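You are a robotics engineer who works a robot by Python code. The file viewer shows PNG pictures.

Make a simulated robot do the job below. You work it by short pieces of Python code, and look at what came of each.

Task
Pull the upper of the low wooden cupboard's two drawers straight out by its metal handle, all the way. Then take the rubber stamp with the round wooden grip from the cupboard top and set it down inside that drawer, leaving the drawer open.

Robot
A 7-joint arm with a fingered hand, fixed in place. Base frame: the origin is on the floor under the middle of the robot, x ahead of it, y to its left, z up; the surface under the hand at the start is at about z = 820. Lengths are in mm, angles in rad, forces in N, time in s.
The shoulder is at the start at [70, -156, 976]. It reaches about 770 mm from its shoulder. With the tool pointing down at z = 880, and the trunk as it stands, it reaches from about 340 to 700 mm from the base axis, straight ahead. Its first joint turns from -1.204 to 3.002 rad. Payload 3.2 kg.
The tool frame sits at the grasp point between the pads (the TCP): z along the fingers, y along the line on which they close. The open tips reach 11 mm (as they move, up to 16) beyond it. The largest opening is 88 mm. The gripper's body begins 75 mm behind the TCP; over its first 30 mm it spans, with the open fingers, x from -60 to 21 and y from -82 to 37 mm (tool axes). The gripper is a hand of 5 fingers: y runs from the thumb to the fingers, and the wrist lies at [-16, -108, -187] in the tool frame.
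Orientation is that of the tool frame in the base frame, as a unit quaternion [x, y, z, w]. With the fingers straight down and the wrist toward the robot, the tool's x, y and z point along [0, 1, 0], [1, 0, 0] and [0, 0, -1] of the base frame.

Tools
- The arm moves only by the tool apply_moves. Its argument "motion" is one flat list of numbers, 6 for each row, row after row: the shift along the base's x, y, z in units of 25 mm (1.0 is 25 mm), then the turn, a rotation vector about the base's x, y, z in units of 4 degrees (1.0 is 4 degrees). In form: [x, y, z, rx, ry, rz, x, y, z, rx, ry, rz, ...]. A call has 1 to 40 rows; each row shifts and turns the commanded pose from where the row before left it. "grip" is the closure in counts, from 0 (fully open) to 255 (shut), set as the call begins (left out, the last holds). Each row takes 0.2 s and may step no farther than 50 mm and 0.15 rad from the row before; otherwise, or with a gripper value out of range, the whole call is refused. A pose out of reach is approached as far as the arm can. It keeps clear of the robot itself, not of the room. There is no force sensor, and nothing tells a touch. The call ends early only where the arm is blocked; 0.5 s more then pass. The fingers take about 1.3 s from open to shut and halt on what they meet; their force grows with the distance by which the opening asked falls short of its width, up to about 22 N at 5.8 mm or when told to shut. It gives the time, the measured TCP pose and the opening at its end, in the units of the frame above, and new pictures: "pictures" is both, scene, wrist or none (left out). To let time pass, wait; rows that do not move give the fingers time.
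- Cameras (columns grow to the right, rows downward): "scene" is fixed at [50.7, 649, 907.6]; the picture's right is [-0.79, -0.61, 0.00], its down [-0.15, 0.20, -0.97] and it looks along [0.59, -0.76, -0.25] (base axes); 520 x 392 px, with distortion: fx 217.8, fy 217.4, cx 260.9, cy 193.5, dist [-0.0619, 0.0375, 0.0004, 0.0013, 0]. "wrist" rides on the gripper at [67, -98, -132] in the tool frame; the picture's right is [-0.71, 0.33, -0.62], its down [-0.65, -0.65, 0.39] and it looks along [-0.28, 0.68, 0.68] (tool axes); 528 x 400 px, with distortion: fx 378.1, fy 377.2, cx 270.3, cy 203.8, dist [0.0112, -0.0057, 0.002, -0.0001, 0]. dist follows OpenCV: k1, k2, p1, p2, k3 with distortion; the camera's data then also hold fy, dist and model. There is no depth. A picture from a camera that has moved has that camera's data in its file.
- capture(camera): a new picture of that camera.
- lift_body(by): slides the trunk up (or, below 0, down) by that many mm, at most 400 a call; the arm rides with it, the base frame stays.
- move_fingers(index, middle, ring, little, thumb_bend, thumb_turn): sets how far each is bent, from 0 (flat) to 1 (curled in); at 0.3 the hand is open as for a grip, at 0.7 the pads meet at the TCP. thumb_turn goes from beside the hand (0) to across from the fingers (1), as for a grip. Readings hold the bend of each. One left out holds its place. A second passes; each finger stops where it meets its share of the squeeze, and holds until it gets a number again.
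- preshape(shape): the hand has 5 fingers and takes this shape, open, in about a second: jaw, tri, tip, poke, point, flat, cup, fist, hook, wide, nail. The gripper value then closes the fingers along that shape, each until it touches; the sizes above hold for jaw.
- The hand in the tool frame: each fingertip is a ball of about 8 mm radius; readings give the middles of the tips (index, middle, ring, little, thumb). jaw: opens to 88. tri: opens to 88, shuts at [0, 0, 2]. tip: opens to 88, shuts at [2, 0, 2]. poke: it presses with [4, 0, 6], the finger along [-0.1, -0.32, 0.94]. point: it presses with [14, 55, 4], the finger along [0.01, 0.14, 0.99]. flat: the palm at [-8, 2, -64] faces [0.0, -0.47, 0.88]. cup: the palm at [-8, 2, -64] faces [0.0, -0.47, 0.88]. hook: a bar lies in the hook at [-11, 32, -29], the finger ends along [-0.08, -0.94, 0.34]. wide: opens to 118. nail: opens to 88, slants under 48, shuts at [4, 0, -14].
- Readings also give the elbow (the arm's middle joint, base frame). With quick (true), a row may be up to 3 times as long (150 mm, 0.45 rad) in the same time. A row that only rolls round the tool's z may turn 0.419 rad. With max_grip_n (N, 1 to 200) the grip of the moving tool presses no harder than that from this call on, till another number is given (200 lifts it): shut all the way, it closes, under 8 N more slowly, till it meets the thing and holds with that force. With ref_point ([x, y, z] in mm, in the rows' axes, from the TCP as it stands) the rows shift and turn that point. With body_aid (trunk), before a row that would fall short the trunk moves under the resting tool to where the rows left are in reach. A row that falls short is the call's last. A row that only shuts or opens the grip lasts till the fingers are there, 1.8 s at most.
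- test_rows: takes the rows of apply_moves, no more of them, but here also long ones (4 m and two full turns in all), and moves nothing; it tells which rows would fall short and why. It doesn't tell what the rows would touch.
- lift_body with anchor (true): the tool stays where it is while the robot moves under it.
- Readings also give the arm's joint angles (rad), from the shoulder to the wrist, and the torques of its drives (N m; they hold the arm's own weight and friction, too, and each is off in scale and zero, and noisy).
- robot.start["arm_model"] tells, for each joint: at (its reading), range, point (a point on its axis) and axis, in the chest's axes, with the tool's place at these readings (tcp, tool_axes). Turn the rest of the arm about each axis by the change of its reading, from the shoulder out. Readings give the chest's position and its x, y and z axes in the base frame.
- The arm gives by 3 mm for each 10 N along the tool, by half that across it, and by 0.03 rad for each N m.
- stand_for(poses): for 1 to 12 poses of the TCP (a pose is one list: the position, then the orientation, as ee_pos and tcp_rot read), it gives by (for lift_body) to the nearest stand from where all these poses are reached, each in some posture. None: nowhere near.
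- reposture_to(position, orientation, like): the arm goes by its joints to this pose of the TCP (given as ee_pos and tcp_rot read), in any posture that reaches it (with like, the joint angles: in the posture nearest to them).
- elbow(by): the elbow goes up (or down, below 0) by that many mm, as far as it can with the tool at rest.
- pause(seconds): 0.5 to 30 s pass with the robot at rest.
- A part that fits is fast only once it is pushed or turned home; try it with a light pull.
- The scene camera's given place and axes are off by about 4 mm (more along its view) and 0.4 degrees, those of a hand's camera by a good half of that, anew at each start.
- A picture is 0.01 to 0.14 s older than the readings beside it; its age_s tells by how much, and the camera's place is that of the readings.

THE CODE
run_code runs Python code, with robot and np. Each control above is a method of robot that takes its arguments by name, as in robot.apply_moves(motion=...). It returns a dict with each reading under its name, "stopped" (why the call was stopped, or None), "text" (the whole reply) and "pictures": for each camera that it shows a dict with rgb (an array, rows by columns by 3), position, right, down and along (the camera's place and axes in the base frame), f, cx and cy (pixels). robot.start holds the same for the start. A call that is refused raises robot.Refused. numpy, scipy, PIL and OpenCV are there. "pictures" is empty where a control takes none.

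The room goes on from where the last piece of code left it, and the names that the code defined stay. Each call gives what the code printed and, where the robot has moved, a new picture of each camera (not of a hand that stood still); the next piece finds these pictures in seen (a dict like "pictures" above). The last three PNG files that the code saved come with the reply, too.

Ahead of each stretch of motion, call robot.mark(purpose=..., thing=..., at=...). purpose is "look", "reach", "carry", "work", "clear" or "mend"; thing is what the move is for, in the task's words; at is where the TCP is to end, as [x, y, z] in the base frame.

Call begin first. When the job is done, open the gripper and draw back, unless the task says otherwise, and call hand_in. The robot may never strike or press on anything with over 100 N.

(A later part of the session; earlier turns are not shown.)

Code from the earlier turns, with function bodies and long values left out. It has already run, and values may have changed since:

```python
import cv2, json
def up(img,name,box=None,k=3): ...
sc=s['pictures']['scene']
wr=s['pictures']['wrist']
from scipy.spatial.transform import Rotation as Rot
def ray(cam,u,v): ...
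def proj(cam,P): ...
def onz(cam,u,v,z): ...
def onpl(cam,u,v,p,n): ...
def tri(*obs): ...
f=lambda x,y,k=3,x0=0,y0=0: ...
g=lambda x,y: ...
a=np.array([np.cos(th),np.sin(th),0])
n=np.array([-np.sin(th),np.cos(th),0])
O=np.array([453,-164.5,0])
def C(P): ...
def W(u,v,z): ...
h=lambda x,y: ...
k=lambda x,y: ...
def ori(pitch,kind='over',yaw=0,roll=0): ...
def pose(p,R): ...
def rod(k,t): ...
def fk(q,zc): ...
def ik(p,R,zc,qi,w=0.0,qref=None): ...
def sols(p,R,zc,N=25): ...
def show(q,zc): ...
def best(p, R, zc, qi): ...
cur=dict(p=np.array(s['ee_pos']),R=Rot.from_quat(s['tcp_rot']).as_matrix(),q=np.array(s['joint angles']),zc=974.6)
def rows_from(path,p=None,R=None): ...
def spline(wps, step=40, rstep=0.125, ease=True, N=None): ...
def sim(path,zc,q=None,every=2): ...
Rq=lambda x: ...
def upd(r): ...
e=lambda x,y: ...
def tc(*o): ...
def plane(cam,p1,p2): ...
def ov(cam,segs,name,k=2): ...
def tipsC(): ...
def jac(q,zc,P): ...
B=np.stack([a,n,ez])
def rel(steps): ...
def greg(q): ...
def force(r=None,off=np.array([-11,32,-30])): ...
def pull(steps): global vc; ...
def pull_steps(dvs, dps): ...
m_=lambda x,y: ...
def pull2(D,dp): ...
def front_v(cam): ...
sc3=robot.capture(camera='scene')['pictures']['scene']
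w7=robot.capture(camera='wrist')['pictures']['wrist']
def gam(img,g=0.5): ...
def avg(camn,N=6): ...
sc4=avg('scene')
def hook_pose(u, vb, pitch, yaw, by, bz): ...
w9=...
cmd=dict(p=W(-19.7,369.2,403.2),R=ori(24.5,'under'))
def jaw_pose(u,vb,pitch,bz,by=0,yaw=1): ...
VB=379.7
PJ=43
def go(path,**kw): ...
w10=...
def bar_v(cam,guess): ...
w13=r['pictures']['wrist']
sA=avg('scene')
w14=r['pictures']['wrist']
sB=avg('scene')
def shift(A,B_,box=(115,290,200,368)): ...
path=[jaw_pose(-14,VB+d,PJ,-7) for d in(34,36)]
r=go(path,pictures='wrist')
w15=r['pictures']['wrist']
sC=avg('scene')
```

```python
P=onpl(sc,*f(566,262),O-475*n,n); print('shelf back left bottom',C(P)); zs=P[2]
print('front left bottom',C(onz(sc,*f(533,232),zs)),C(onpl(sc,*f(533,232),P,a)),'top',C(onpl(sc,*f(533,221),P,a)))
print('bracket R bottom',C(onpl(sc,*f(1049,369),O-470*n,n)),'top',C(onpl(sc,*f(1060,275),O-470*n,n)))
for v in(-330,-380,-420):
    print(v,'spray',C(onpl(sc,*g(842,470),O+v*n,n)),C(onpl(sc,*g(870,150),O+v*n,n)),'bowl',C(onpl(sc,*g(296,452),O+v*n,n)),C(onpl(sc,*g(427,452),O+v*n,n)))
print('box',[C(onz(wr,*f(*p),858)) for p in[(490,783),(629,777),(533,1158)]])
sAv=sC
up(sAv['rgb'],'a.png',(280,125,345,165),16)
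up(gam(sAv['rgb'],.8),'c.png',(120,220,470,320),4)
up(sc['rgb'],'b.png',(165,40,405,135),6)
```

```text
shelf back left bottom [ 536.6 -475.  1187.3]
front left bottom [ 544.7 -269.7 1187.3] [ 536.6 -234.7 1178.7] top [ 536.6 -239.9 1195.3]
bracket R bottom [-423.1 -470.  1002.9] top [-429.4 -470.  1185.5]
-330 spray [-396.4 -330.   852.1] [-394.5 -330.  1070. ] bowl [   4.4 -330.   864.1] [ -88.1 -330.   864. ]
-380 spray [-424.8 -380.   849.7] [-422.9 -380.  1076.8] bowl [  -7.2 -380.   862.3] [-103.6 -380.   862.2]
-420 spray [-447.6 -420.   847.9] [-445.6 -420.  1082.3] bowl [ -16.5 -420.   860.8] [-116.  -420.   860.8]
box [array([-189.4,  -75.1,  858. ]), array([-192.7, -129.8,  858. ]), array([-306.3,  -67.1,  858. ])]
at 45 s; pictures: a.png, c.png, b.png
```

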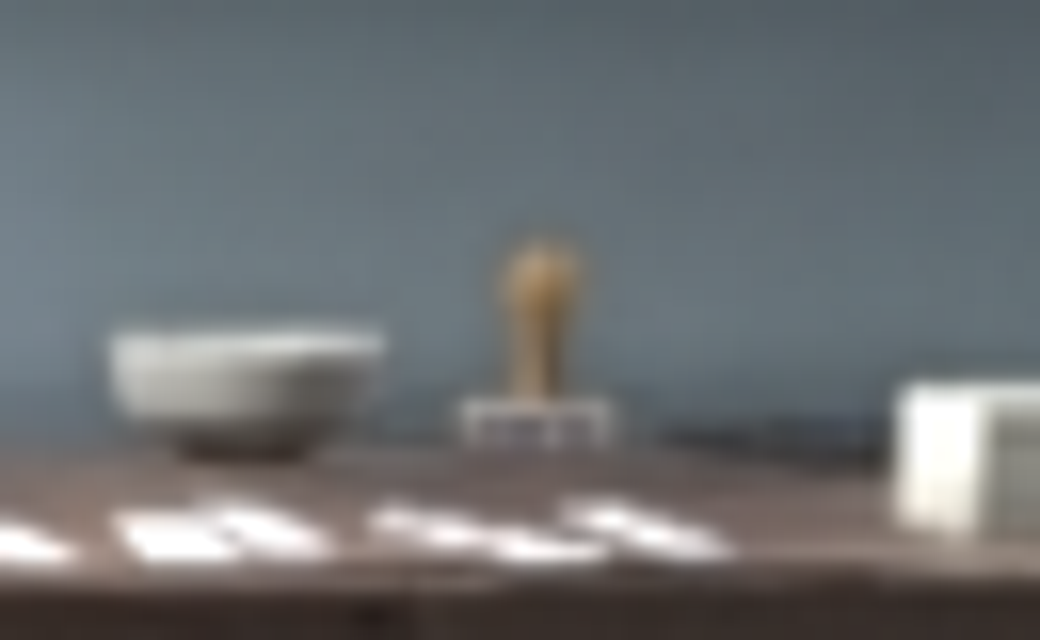

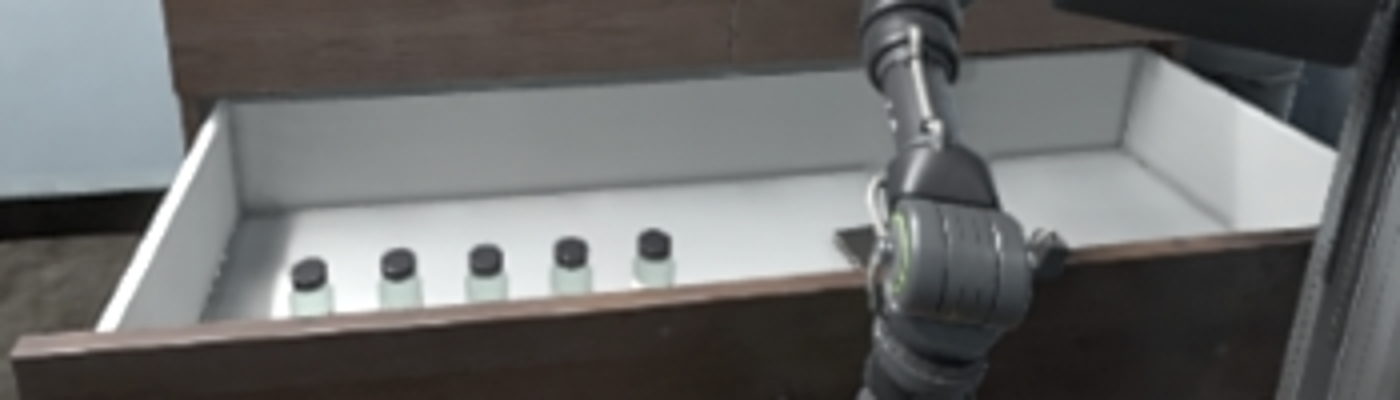

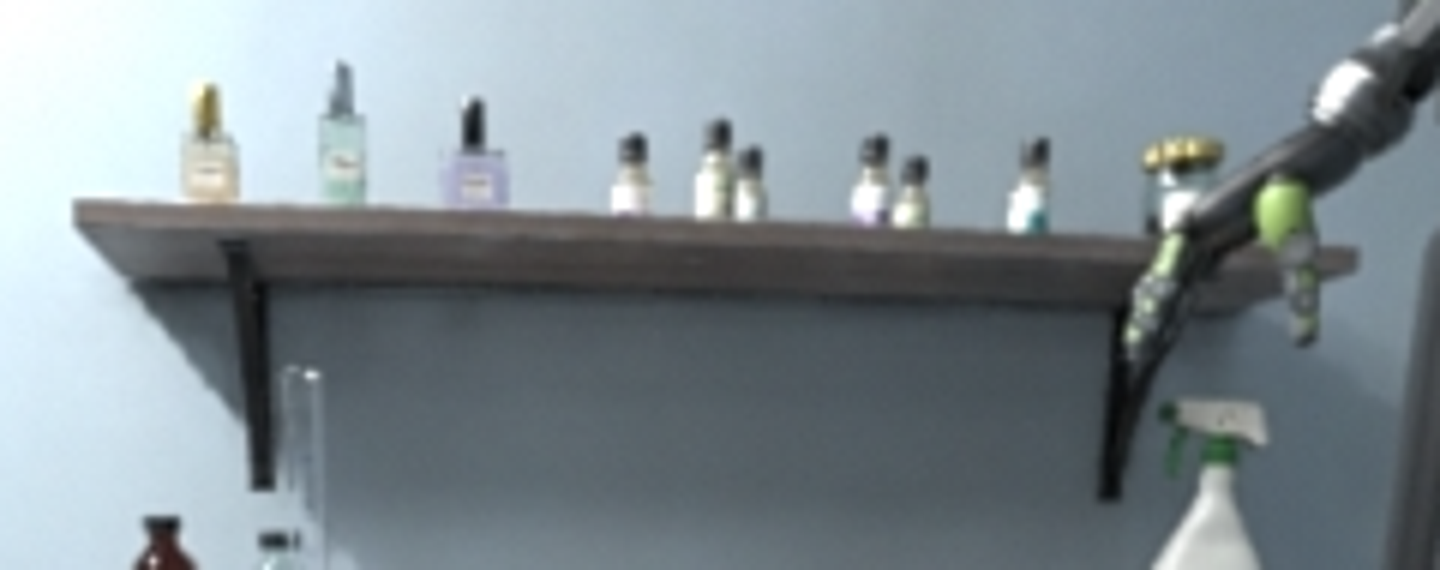

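```python
p0=cmd['p']; R_=cmd['R']
path=[(p0+W(*d)-O,R_) for d in[(0,-2,0),(0,-4,0),(0,-3,3),(0,0,12),(0,3,30),(0,3,55),(0,0,75),(0,-2,83)]]
robot.mark(purpose='clear',thing="upper drawer's metal handle",at=[float(x) for x in path[-1][0]+np.array([0,0,150])])
r=go(path,grip=140)
if r:
    z0=cur['zc']
    r=upd(robot.lift_body(by=150)); cmd['p']=cmd['p']+np.array([0,0,150.])
    sD=avg('scene'); print('px shift of the drawer',shift(sC,sD)); print(C(cmd['p']))
    up(gam(sD['rgb'],.8),'c.png',(120,220,470,370),4)
```

```text
t 46.8 stopped None tcpC [-11.9 409.2 454.6] elbowC [-90.6 185.8 691.3] zc 845.9 w 38.8 
 q [0.927, -0.141, 1.21, 1.829, -2.295, -1.7, -0.265] 
 tau [5.88, -3.63, 4.89, 3.94, 0.11, -0.24, 0.0] 
 bend [0.52, 0.53, 0.52, 0.52, 0.53, 1.0] tips [[8.5, 27.3, 2.3], [-9.6, 26.6, 3.0], [-26.2, 28.1, 0.0], [-44.0, 28.7, -13.1], [0.1, -28.6, 2.1]]
t 49.1 stopped None tcpC [-13.7 410.1 604.4] elbowC [-91.5 186.2 839.8] zc 995.9 w 38.8 
 q [0.915, -0.14, 1.215, 1.826, -2.306, -1.709, -0.272] 
 tau [5.99, -3.93, 5.03, 4.01, 0.09, -0.28, 0.01] 
 bend [0.52, 0.52, 0.52, 0.52, 0.53, 1.0] tips [[8.5, 27.3, 2.3], [-9.6, 26.6, 3.0], [-26.2, 28.1, 0.0], [-44.0, 28.7, -13.1], [0.1, -28.6, 2.1]]
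px shift of the drawer [0.01, 0.0]
[-13.9 408.6 605.5]
at 49 s; pictures: scene, wrist, c.png
```

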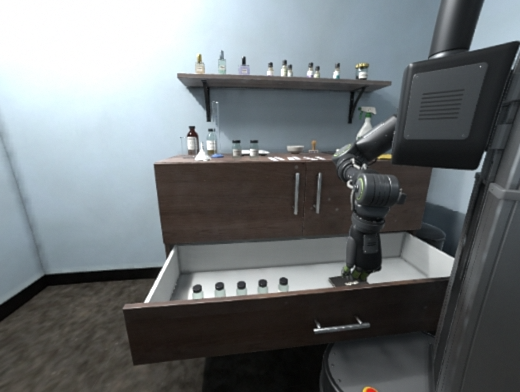

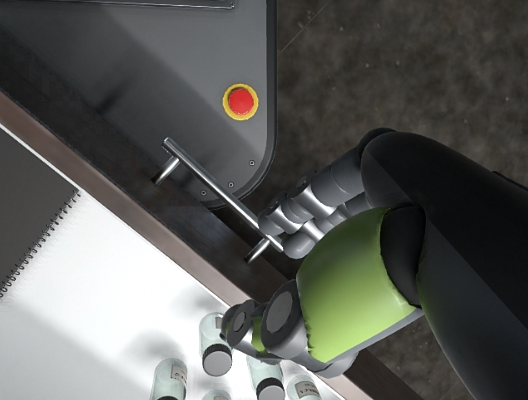

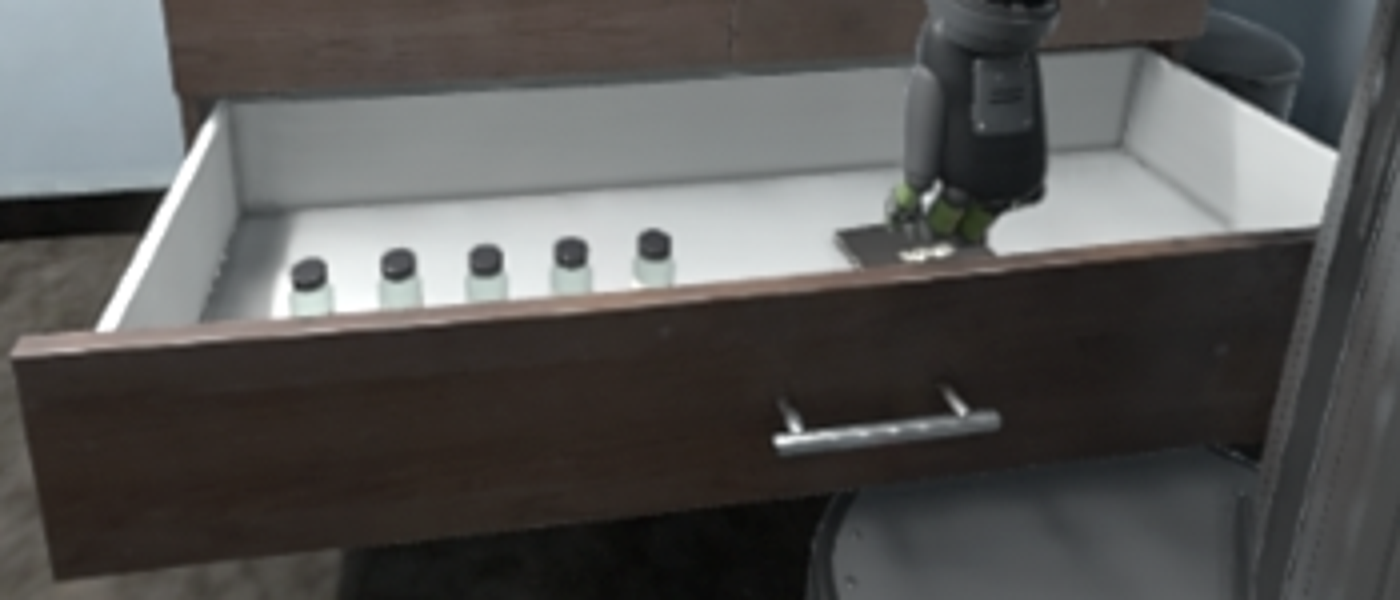

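```python
wD=seen['wrist']
Rs_=ori(60,'over',8)
def orib(pitch,yaw,roll): return ori(pitch,'over',yaw)@Rot.from_rotvec([0,0,np.radians(roll)]).as_matrix()
for ro in(90,-90): print(ro,np.round(B@orib(60,0,ro)[:,1],2).tolist())
plook=W(-200,-235,975)
wps=[(cmd['p'],cmd['R']),(W(25,300,700),orib(55,0,140)),(W(40,170,840),orib(68,0,90)),(W(-50,10,950),orib(68,4,40)),(plook,Rs_)]
path=spline(wps,step=44,rstep=0.135); print(len(path))
qe=sim(path,996)
print(robot.test_rows(motion=rows_from(path,cmd['p'],cmd['R']))['text'])
print(robot.stand_for(poses=[pose(W(-178,-425,884),Rs_)]))
```

```text
90 [-1.0, -0.0, 0.0]
-90 [1.0, -0.0, 0.0]
28
0 e=0.0 tcpC [-10. 399. 613.] hand vmin/zmin 354.0 566.0 q=[0.94, -0.1, 1.25, 1.85, -2.26, -1.7, -0.35] elbowC=[-94. 176. 845.] elbowB=[ 262. -105.  845.] wristC=[ 11. 460. 819.]
2 e=0.0 tcpC [  6. 363. 643.] hand vmin/zmin 308.0 592.0 q=[1.02, -0.02, 1.39, 1.85, -2.05, -1.74, -0.66] elbowC=[-97. 150. 862.] elbowB=[ 279. -126.  862.] wristC=[ 50. 415. 848.]
4 e=0.0 tcpC [ 20. 323. 678.] hand vmin/zmin 260.0 627.0 q=[1.09, 0.04, 1.52, 1.8, -1.83, -1.85, -0.99] elbowC=[-98. 132. 879.] elbowB=[ 291. -139.  879.] wristC=[ 89. 371. 878.]
6 e=0.0 tcpC [ 28. 284. 716.] hand vmin/zmin 217.0 670.0 q=[1.16, 0.08, 1.61, 1.74, -1.67, -1.99, -1.29] elbowC=[-98. 119. 897.] elbowB=[ 300. -148.  897.] wristC=[117. 333. 907.]
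8 e=0.0 tcpC [ 34. 246. 759.] hand vmin/zmin 179.0 720.0 q=[1.41, 0.11, 1.54, 1.69, -1.4, -2.01, -1.6] elbowC=[-91. 101. 956.] elbowB=[ 317. -156.  956.] wristC=[136. 302. 941.]
10 e=0.0 tcpC [ 38. 209. 802.] hand vmin/zmin 147.0 773.0 q=[1.7, 0.13, 1.4, 1.66, -1.18, -2.01, -1.97] elbowC=[ -93.   97. 1024.] elbowB=[ 319. -161. 1024.] wristC=[147. 277. 976.]
12 e=0.0 tcpC [ 40. 170. 840.] hand vmin/zmin 118.0 812.0 q=[1.97, 0.13, 1.24, 1.65, -1.07, -2.01, -2.38] elbowC=[-105.  105. 1084.] elbowB=[ 305. -163. 1084.] wristC=[ 148.  255. 1007.]
14 e=0.0 tcpC [ 30. 130. 876.] hand vmin/zmin 67.0 845.0 q=[2.18, 0.19, 1.12, 1.74, -1.08, -2.01, -2.76] elbowC=[-132.  111. 1129.] elbowB=[ 281. -178. 1129.] wristC=[ 129.  237. 1036.]
16 e=13.1 tcpC [  4.  89. 911.] hand vmin/zmin 15.0 878.0 q=[2.34, 0.34, 1.07, 1.95, -1.2, -2.01, -3.0] elbowC=[-179.  102. 1156.] elbowB=[ 254. -216. 1156.] wristC=[  81.  226. 1058.]
18 e=62.0 tcpC [-30.  41. 940.] hand vmin/zmin -37.0 905.0 q=[2.45, 0.48, 1.0, 2.24, -1.4, -2.01, -3.0] elbowC=[-220.   95. 1166.] elbowB=[ 229. -250. 1166.] wristC=[  20.  233. 1041.]
20 e=99.8 tcpC [-67. -18. 956.] hand vmin/zmin -94.0 920.0 q=[2.97, -0.05, 0.37, 2.51, -1.65, -1.23, -3.0] elbowC=[-202.  242. 1236.] elbowB=[ 139. -133. 1236.] wristC=[-58. 184. 975.]
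22 e=66.3 tcpC [-110.  -91.  966.] hand vmin/zmin -159.0 930.0 q=[2.97, -0.4, -0.4, 2.35, -2.41, -0.24, -3.0] elbowC=[-160.  290. 1221.] elbowB=[ 136.  -69. 1221.] wristC=[-136.   43. 1045.]
24 e=6.2 tcpC [-156. -164.  973.] hand vmin/zmin -222.0 938.0 q=[2.97, -0.4, -0.58, 2.27, -2.86, -0.12, -2.85] elbowC=[-164.  288. 1224.] elbowB=[ 134.  -74. 1224.] wristC=[-167.   17. 1085.]
26 e=36.2 tcpC [-193. -224.  975.] hand vmin/zmin -286.0 943.0 q=[2.84, -0.21, -0.68, 2.1, -2.86, -0.22, -3.0] elbowC=[-176.  232. 1226.] elbowB=[ 165. -122. 1226.] wristC=[-187.  -33. 1077.]
27 e=43.7 tcpC [-200. -235.  975.] hand vmin/zmin -298.0 943.0 q=[2.8, -0.19, -0.7, 2.06, -2.86, -0.23, -3.0] elbowC=[-173.  222. 1222.] elbowB=[ 174. -127. 1222.] wristC=[-188.  -43. 1074.]
would fall short: row 17, 18, 19, 20, 21, 22, 23, 24, 25, 26, 27, 28 (row 17: joint 6, 7 at its end (1 is at the shoulder); short by 15.0 mm and 0.07 rad; another posture of the arm reaches the last pose; with body_aid the robot looks for a place from which the rows are in reach)
fingertips at the last pose, as now bent (base frame): [[499.0, -479.0, 985.0], [488.0, -494.0, 985.0], [478.0, -507.0, 988.0], [463.0, -517.0, 1000.0], [455.0, -456.0, 958.0]]
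{'stopped': None, 'text': 'by: 0.0', 'by': 0.0, 'pictures': {}}
at 49 s; pictures: scene, wrist
```

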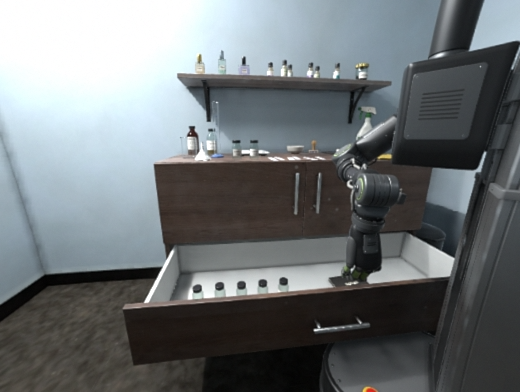

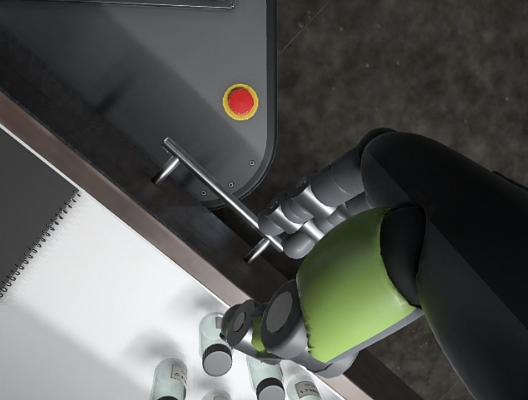

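```python
wps=[(cmd['p'],cmd['R']),(W(50,290,700),orib(55,0,-140)),(W(70,150,850),orib(65,0,-85)),(W(-40,-30,955),orib(64,4,-35)),(plook,Rs_)]
path=spline(wps,step=44,rstep=0.135); print(len(path))
qe=sim(path,996)
print(robot.test_rows(motion=rows_from(path,cmd['p'],cmd['R']))['text'])
```

```text
27
0 e=0.0 tcpC [ -7. 399. 613.] hand vmin/zmin 355.0 566.0 q=[0.94, -0.08, 1.25, 1.88, -2.32, -1.7, -0.24] elbowC=[-98. 172. 844.] elbowB=[ 263. -110.  844.] wristC=[  3. 458. 820.]
2 e=0.0 tcpC [ 18. 360. 641.] hand vmin/zmin 304.0 592.0 q=[1.0, 0.11, 1.36, 2.05, -2.38, -1.65, -0.15] elbowC=[-119.  128.  857.] elbowB=[ 278. -156.  857.] wristC=[  6. 405. 853.]
4 e=0.0 tcpC [ 41. 318. 676.] hand vmin/zmin 252.0 627.0 q=[1.04, 0.31, 1.48, 2.21, -2.43, -1.6, -0.05] elbowC=[-153.   90.  871.] elbowB=[ 281. -207.  871.] wristC=[  1. 352. 886.]
6 e=0.0 tcpC [ 53. 277. 713.] hand vmin/zmin 205.0 669.0 q=[1.06, 0.5, 1.61, 2.34, -2.47, -1.56, 0.07] elbowC=[-190.   64.  884.] elbowB=[ 272. -252.  884.] wristC=[-12. 308. 917.]
8 e=0.0 tcpC [ 61. 240. 754.] hand vmin/zmin 167.0 717.0 q=[1.06, 0.64, 1.75, 2.43, -2.47, -1.56, 0.21] elbowC=[-220.   49.  896.] elbowB=[ 262. -283.  896.] wristC=[-24. 275. 950.]
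10 e=0.0 tcpC [ 67. 204. 797.] hand vmin/zmin 135.0 768.0 q=[1.08, 0.73, 1.9, 2.48, -2.44, -1.6, 0.37] elbowC=[-238.   41.  909.] elbowB=[ 254. -302.  909.] wristC=[-32. 251. 983.]
12 e=0.0 tcpC [ 70. 165. 837.] hand vmin/zmin 106.0 810.0 q=[1.1, 0.79, 2.03, 2.49, -2.43, -1.66, 0.52] elbowC=[-251.   36.  920.] elbowB=[ 248. -315.  920.] wristC=[ -37.  230. 1013.]
14 e=0.0 tcpC [ 63. 119. 874.] hand vmin/zmin 50.0 842.0 q=[1.12, 0.87, 2.15, 2.49, -2.43, -1.71, 0.66] elbowC=[-270.   31.  933.] elbowB=[ 238. -331.  933.] wristC=[ -46.  207. 1039.]
16 e=1.9 tcpC [ 30.  64. 914.] hand vmin/zmin -14.0 878.0 q=[1.02, 0.99, 2.4, 2.51, -2.41, -1.78, 0.72] elbowC=[-305.   34.  935.] elbowB=[ 211. -354.  935.] wristC=[ -72.  177. 1067.]
18 e=2.7 tcpC [-18.   1. 946.] hand vmin/zmin -80.0 909.0 q=[0.99, 1.29, 2.57, 2.51, -2.3, -1.66, 0.84] elbowC=[-374.   48.  971.] elbowB=[ 152. -392.  971.] wristC=[-108.  137. 1088.]
20 e=0.0 tcpC [-67. -68. 961.] hand vmin/zmin -147.0 924.0 q=[1.0, 1.69, 2.52, 2.47, -2.24, -1.37, 1.01] elbowC=[-441.   94. 1023.] elbowB=[  72. -406. 1023.] wristC=[-144.   89. 1089.]
22 e=0.0 tcpC [-119. -137.  970.] hand vmin/zmin -210.0 934.0 q=[1.04, 1.9, 2.4, 2.34, -2.25, -1.15, 1.08] elbowC=[-467.  130. 1046.] elbowB=[  28. -398. 1046.] wristC=[-183.   33. 1088.]
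24 e=0.0 tcpC [-174. -204.  974.] hand vmin/zmin -271.0 941.0 q=[1.05, 1.96, 2.3, 2.16, -2.28, -1.0, 1.12] elbowC=[-474.  143. 1051.] elbowB=[  14. -394. 1051.] wristC=[-223.  -25. 1085.]
26 e=0.0 tcpC [-200. -235.  975.] hand vmin/zmin -298.0 943.0 q=[1.04, 1.96, 2.27, 2.05, -2.3, -0.94, 1.13] elbowC=[-474.  141. 1050.] elbowB=[  16. -395. 1050.] wristC=[-242.  -52. 1083.]
would fall short: row 18, 19 (row 18: joint 4 at its end (1 is at the shoulder); short by 43.0 mm and 0.14 rad; another posture of the arm reaches the last pose; with body_aid the robot looks for a place from which the rows are in reach)
fingertips at the last pose, as now bent (base frame): [[499.0, -479.0, 985.0], [488.0, -494.0, 985.0], [478.0, -507.0, 988.0], [463.0, -517.0, 1000.0], [455.0, -456.0, 958.0]]
at 49 s; pictures: scene, wrist
```

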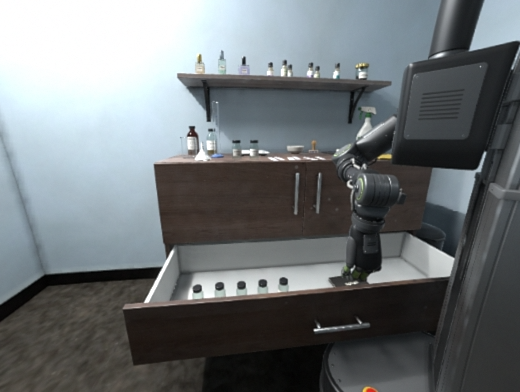

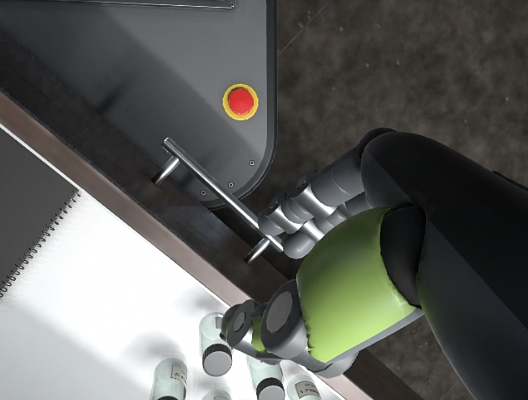

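```python
plook=W(-195,-245,970)
wps=[(cmd['p'],cmd['R']),(W(65,290,700),orib(53,0,-148)),(W(110,130,875),orib(68,0,-100)),(W(-5,-80,975),orib(68,4,-48)),(plook,Rs_)]
path=spline(wps,step=45,rstep=0.135); print(len(path))
qe=sim(path,996)
print(robot.test_rows(motion=rows_from(path,cmd['p'],cmd['R']))['text'])
for p in[(710,420),(763,420),(710,468),(763,468)]:
    print([C(onpl(sc,*f(*p),O+v*n,n)).round() for v in(-80,-150)])
print('bottle in wrist',C(onz(wr,*f(335,5),820)))
```

```text
26
0 e=0.0 tcpC [ -4. 397. 614.] hand vmin/zmin 353.0 567.0 q=[0.94, -0.08, 1.25, 1.88, -2.32, -1.7, -0.25] elbowC=[-97. 171. 845.] elbowB=[ 264. -110.  845.] wristC=[  6. 456. 821.]
2 e=0.0 tcpC [ 31. 350. 649.] hand vmin/zmin 295.0 599.0 q=[1.03, 0.12, 1.39, 2.04, -2.35, -1.65, -0.2] elbowC=[-118.  124.  863.] elbowB=[ 282. -158.  863.] wristC=[ 19. 396. 860.]
4 e=0.0 tcpC [ 61. 300. 691.] hand vmin/zmin 234.0 643.0 q=[1.08, 0.32, 1.55, 2.17, -2.36, -1.6, -0.14] elbowC=[-151.   85.  880.] elbowB=[ 285. -209.  880.] wristC=[ 22. 334. 901.]
6 e=0.0 tcpC [ 81. 252. 740.] hand vmin/zmin 180.0 697.0 q=[1.1, 0.5, 1.73, 2.25, -2.31, -1.56, -0.07] elbowC=[-185.   60.  896.] elbowB=[ 279. -251.  896.] wristC=[ 19. 279. 946.]
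8 e=0.0 tcpC [ 97. 208. 796.] hand vmin/zmin 132.0 761.0 q=[1.13, 0.61, 1.93, 2.27, -2.22, -1.54, 0.02] elbowC=[-208.   45.  913.] elbowB=[ 273. -278.  913.] wristC=[ 17. 232. 995.]
10 e=0.0 tcpC [108. 161. 849.] hand vmin/zmin 88.0 823.0 q=[1.17, 0.69, 2.09, 2.24, -2.15, -1.55, 0.13] elbowC=[-225.   36.  929.] elbowB=[ 267. -296.  929.] wristC=[  12.  191. 1040.]
12 e=0.0 tcpC [107. 107. 891.] hand vmin/zmin 43.0 868.0 q=[1.2, 0.77, 2.21, 2.2, -2.14, -1.56, 0.24] elbowC=[-245.   30.  941.] elbowB=[ 257. -314.  941.] wristC=[   0.  152. 1074.]
14 e=0.0 tcpC [ 80.  43. 932.] hand vmin/zmin -25.0 905.0 q=[1.21, 0.92, 2.34, 2.18, -2.12, -1.58, 0.32] elbowC=[-281.   27.  956.] elbowB=[ 233. -342.  956.] wristC=[ -30.  111. 1105.]
16 e=0.0 tcpC [ 37. -24. 964.] hand vmin/zmin -102.0 933.0 q=[1.18, 1.11, 2.45, 2.17, -2.11, -1.55, 0.39] elbowC=[-328.   32.  969.] elbowB=[ 197. -371.  969.] wristC=[ -70.   71. 1126.]
18 e=0.0 tcpC [-10. -86. 975.] hand vmin/zmin -169.0 941.0 q=[1.11, 1.32, 2.51, 2.16, -2.13, -1.43, 0.51] elbowC=[-377.   48.  983.] elbowB=[ 150. -394.  983.] wristC=[-108.   36. 1124.]
20 e=0.0 tcpC [ -63. -143.  975.] hand vmin/zmin -224.0 939.0 q=[1.05, 1.57, 2.48, 2.15, -2.17, -1.24, 0.7] elbowC=[-424.   78. 1008.] elbowB=[  95. -405. 1008.] wristC=[-147.    3. 1109.]
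22 e=0.0 tcpC [-127. -197.  973.] hand vmin/zmin -271.0 939.0 q=[1.04, 1.79, 2.37, 2.1, -2.24, -1.06, 0.92] elbowC=[-455.  111. 1032.] elbowB=[  51. -404. 1032.] wristC=[-192.  -29. 1093.]
24 e=0.0 tcpC [-184. -238.  971.] hand vmin/zmin -303.0 938.0 q=[1.05, 1.89, 2.27, 2.02, -2.31, -0.96, 1.09] elbowC=[-467.  129. 1042.] elbowB=[  29. -399. 1042.] wristC=[-230.  -57. 1080.]
25 e=0.0 tcpC [-195. -245.  970.] hand vmin/zmin -308.0 938.0 q=[1.05, 1.9, 2.25, 2.01, -2.33, -0.95, 1.12] elbowC=[-469.  131. 1043.] elbowB=[  26. -399. 1043.] wristC=[-237.  -62. 1078.]
every row is in reach
fingertips at the last pose, as now bent (base frame): [[510.0, -483.0, 980.0], [499.0, -497.0, 980.0], [488.0, -510.0, 983.0], [473.0, -520.0, 995.0], [466.0, -460.0, 953.0]]
[array([278., -80., 901.]), array([ 278., -150.,  900.])]
[array([204., -80., 900.]), array([ 198., -150.,  900.])]
[array([280., -80., 834.]), array([ 280., -150.,  828.])]
[array([204., -80., 833.]), array([ 198., -150.,  828.])]
bottle in wrist [199.7 -89.2 820. ]
at 49 s; pictures: scene, wrist
```

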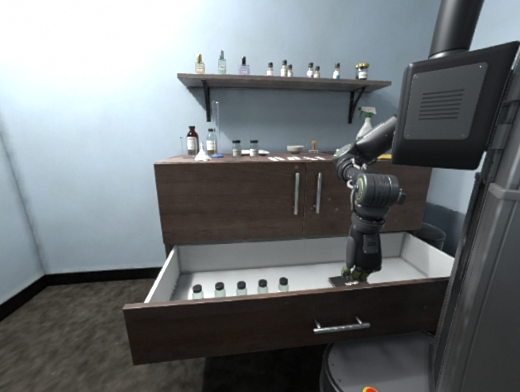

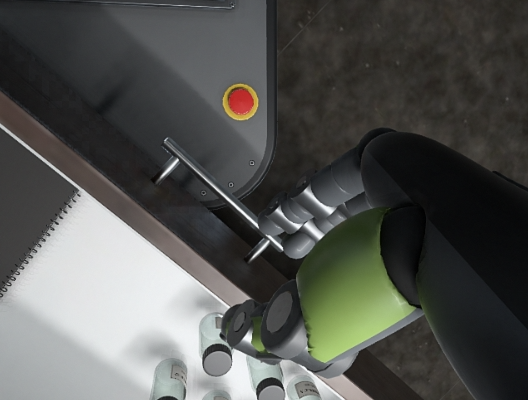

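```python
robot.mark(purpose='reach',thing="rubber stamp with the round wooden grip",at=[float(x) for x in W(-175,-410,884)])
r=go(path,grip=85,pictures='both')
wS1=r['pictures']['wrist']; up(wS1['rgb'],'a.png',k=3)
```

```text
t 54.8 stopped None tcpC [-194.  -245.3  967.7] elbowC [-465.7  123.  1017.9] zc 997.0 w 55.3 
 q [1.358, 1.841, 2.007, 2.005, -2.361, -1.016, 1.04] 
 tau [4.99, 2.47, 6.79, -1.17, -0.8, 0.7, 0.0] 
 bend [0.45, 0.44, 0.44, 0.43, 0.45, 0.99] tips [[7.9, 33.7, 1.2], [-10.4, 37.5, 3.6], [-28.2, 37.5, -0.6], [-44.4, 37.8, -15.4], [0.1, -37.5, 2.2]]
at 55 s; pictures: scene, wrist, a.png
```

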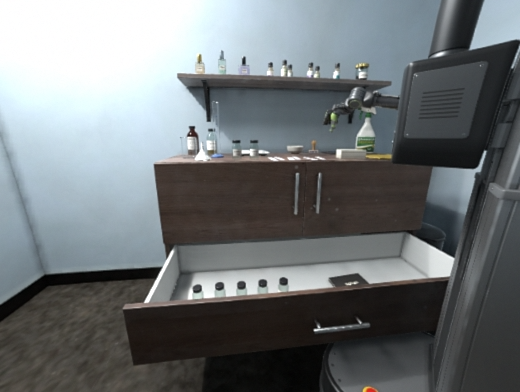

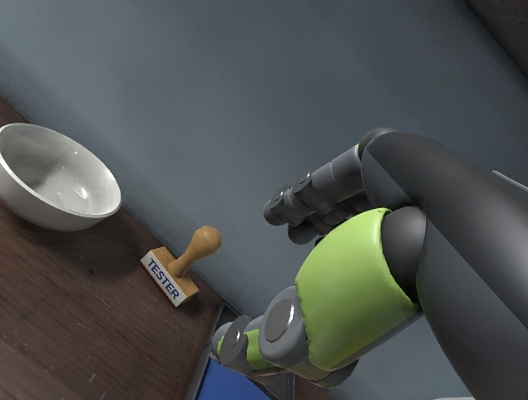

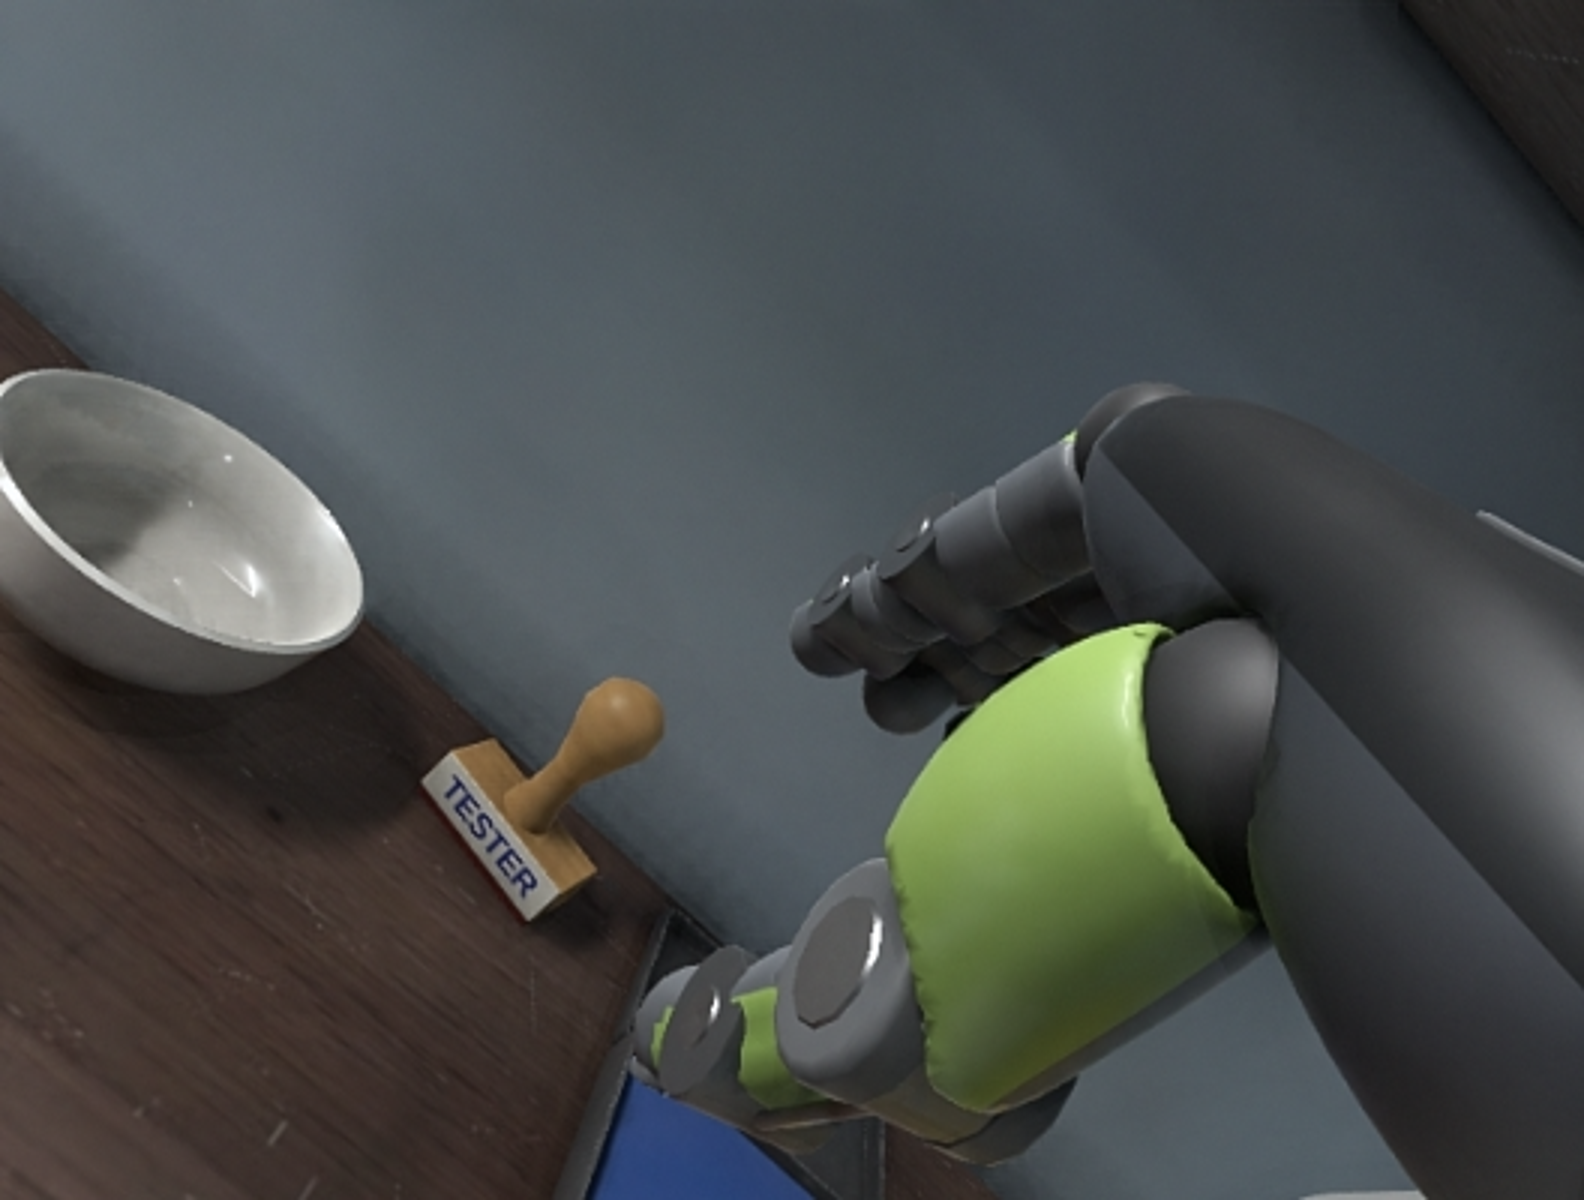

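```python
q_=lambda x,y:f(x,y,16,280,125)
print('knob',tc((wS1,*f(621,721)),(sC,*q_(542,280))))
print('block top L',tc((wS1,*f(451,751)),(sC,*q_(464,404))))
for z in(815,820):
    print(z,'foot corners',C(onz(wS1,*f(419,786),z)),C(onz(wS1,*f(526,925),z)),'back edge',C(onz(wS1,*f(0,288),z)),C(onz(wS1,*f(670,897),z)))
for z in(832,837):
    print(z,'block top',[C(onz(wS1,*f(*p),z)) for p in[(451,751),(494,738),(597,868),(559,891)]])
d1=ray(wS1,*f(585,700))[1];d2=ray(wS1,*f(657,745))[1];print('knob dia',np.arccos(d1@d2)*np.linalg.norm(W(-178,-420,885)-wS1['position']))
for v in(-410,-420,-430): print(C(onpl(wS1,*f(621,721),O+v*n,n)))
print('bowl rim',C(onz(wS1,*f(360,610),860)),'pad',C(onz(wS1,*f(668,912),830)),C(onz(wS1,*f(560,1195),830)))
# drawer floor from the notebook's corner and the wrist picture
sE=avg('scene'); up(gam(sE['rgb'],.8),'c.png',(270,250,400,305),10); up(wD['rgb'],'b.png',(0,100,330,400),4)
```

```text
knob (array([-177.7, -409.4,  883.6]), [2.3, 2.3])
block top L (array([-147.9, -404.5,  838.8]), [1.7, 1.7])
815 foot corners [-150.  -413.4  815. ] [-204.4 -396.4  815. ] back edge [  68.5 -466.2  815. ] [-247.5 -468.6  815. ]
820 foot corners [-150.  -405.9  820. ] [-203.1 -389.3  820. ] back edge [  63.6 -457.6  820. ] [-245.2 -459.9  820. ]
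832 block top [array([-149.3, -413.7,  832. ]), array([-156.6, -437.6,  832. ]), array([-210.9, -420.8,  832. ]), array([-203.5, -396.2,  832. ])]
837 block top [array([-149.3, -405.6,  837. ]), array([-156.4, -428.9,  837. ]), array([-209.4, -412.5,  837. ]), array([-202.1, -388.6,  837. ])]
knob dia 26.77365851508944
[-179.7 -410.   881.8]
[-180.7 -420.   877.1]
[-181.7 -430.   872.4]
bowl rim [-102.2 -391.1  860. ] pad [-242.  -434.1  830. ] [-242.1 -305.9  830. ]
at 55 s; pictures: c.png, b.png
```

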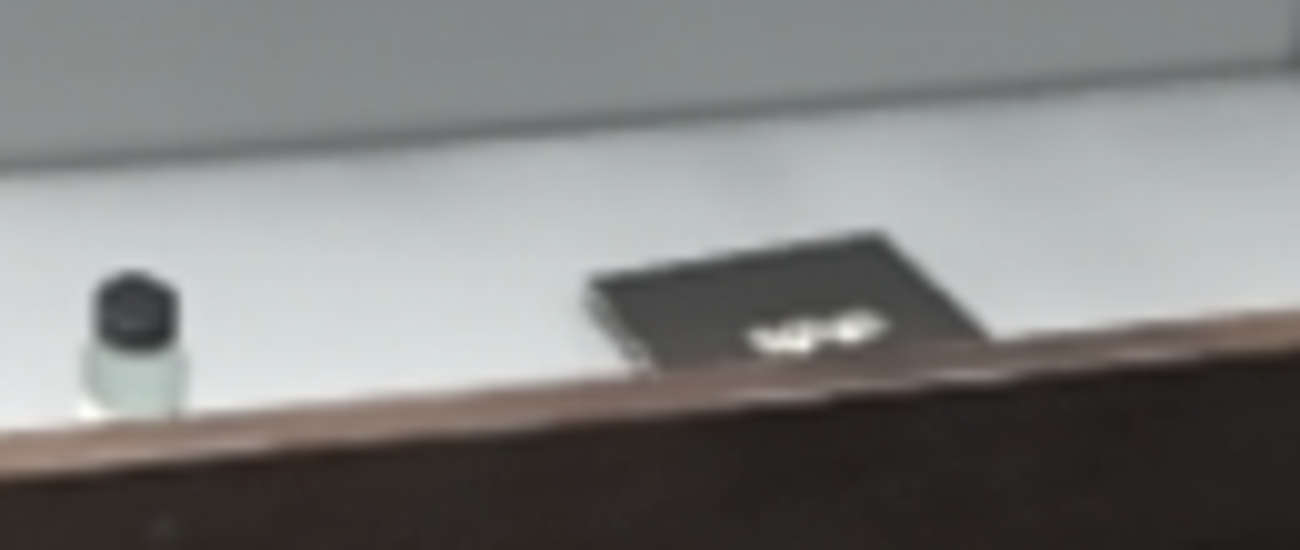

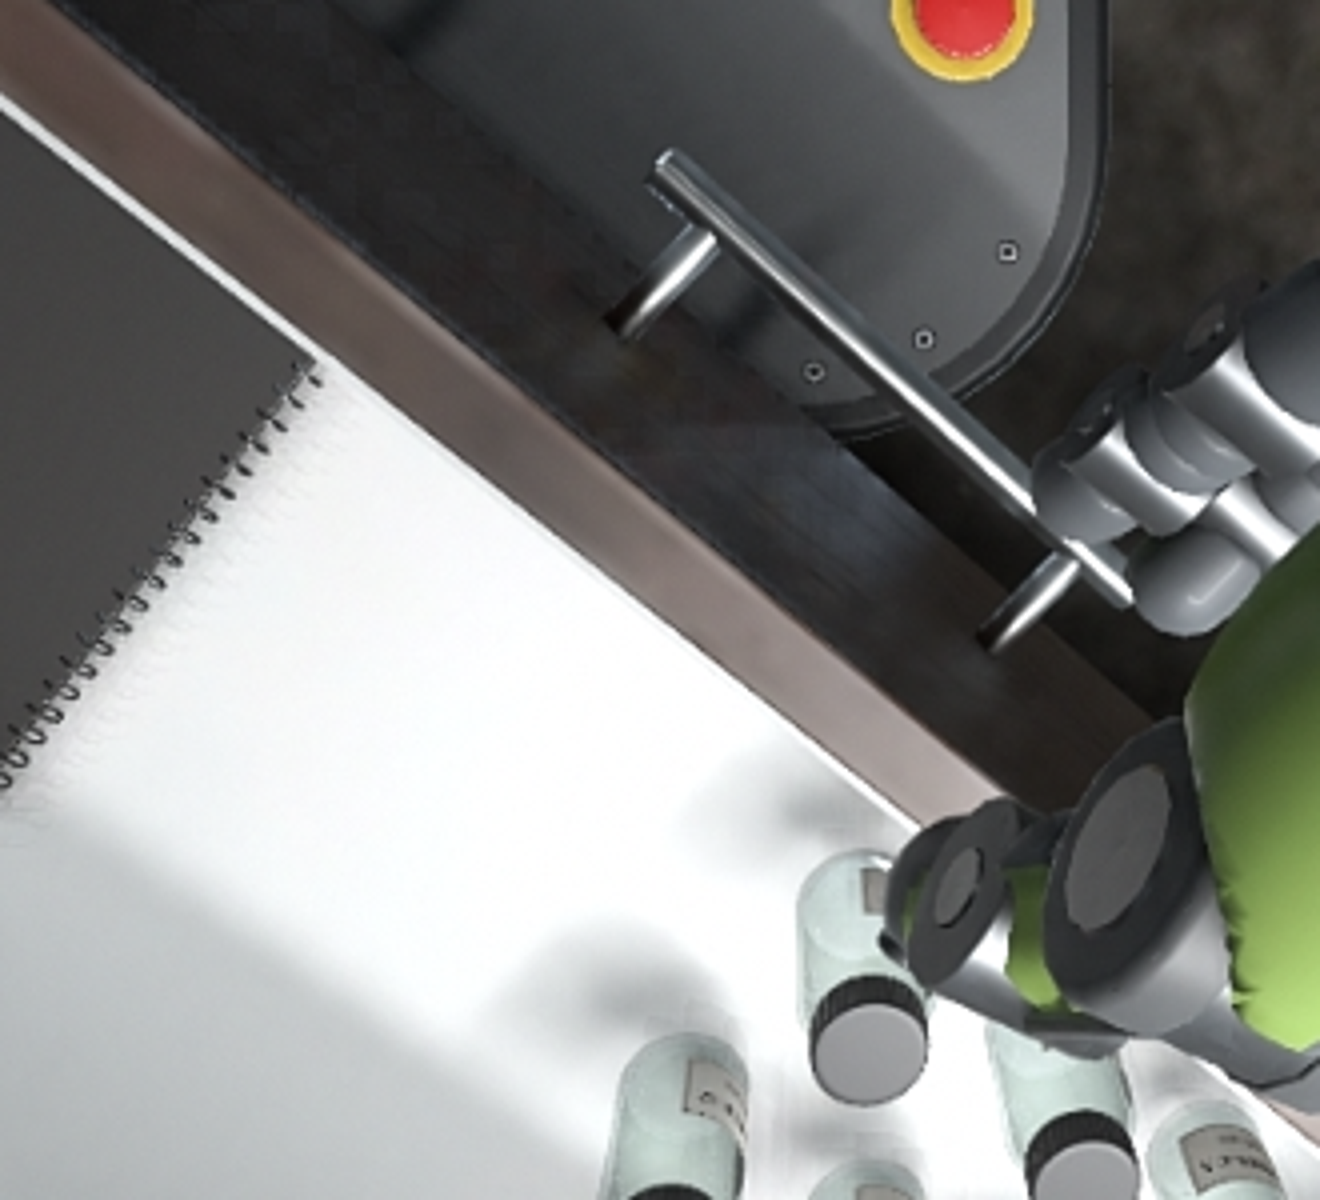

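```python
K=W(-180.3,-417,878.5); Rk=ori(70,'over',8)
pk=lambda z:K-Rk@np.array([-1,0,z])
path=spline([(cmd['p'],cmd['R']),(W(-188,-345,955),ori(67,'over',8)),(pk(48),Rk)],step=26,rstep=0.08)
sim(path+[(pk(0),Rk)],997,every=3)
print(robot.test_rows(motion=rows_from(path+[(pk(24),Rk),(pk(-1),Rk)],cmd['p'],cmd['R']))['text'])
r=go(path,grip=110,pictures='both')
if r:
    wS2=r['pictures']['wrist']; up(wS2['rgb'],'a.png',k=3); print(proj(wS2,K)*3+1)
```

```text
0 e=0.0 tcpC [-194. -255.  970.] hand vmin/zmin -319.0 939.0 q=[1.36, 1.81, 2.01, 1.95, -2.35, -1.01, 1.01] elbowC=[-463.  118. 1017.] elbowB=[  40. -404. 1017.] wristC=[-236.  -74. 1080.]
3 e=0.0 tcpC [-190. -319.  961.] hand vmin/zmin -386.0 934.0 q=[1.37, 1.56, 2.04, 1.57, -2.27, -1.0, 0.78] elbowC=[-421.   75. 1005.] elbowB=[  99. -405. 1005.] wristC=[-231. -147. 1086.]
6 e=0.0 tcpC [-184. -383.  936.] hand vmin/zmin -451.0 912.0 q=[1.42, 1.28, 2.05, 1.1, -2.23, -0.93, 0.54] elbowC=[-360.   41.  996.] elbowB=[ 167. -387.  996.] wristC=[-223. -219. 1072.]
9 e=0.0 tcpC [-179. -417.  878.] hand vmin/zmin -486.0 855.0 q=[1.37, 1.1, 2.03, 0.78, -2.19, -0.76, 0.43] elbowC=[-320.   29.  984.] elbowB=[ 204. -367.  984.] wristC=[-218. -256. 1017.]
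every row is in reach
fingertips at the last pose, as now bent (base frame): [[648.0, -600.0, 886.0], [639.0, -616.0, 886.0], [627.0, -630.0, 889.0], [613.0, -640.0, 904.0], [589.0, -565.0, 862.0]]
t 57.7 stopped None tcpC [-181.7 -398.5  922.8] elbowC [-338.8   33.1  994.3] zc 993.3 w 50.3 
 q [1.457, 1.183, 2.035, 0.934, -2.208, -0.906, 0.442] 
 tau [10.61, 1.56, 5.14, 2.21, -0.21, 1.02, 0.02] 
 bend [0.48, 0.47, 0.47, 0.48, 0.46, 1.0] tips [[9.9, 31.7, 3.2], [-9.8, 33.0, 3.0], [-27.6, 33.1, 0.1], [-44.0, 32.6, -14.1], [-0.5, -33.7, 1.4]]
[[651.4 880.7]]
at 58 s; pictures: scene, wrist, a.png
```

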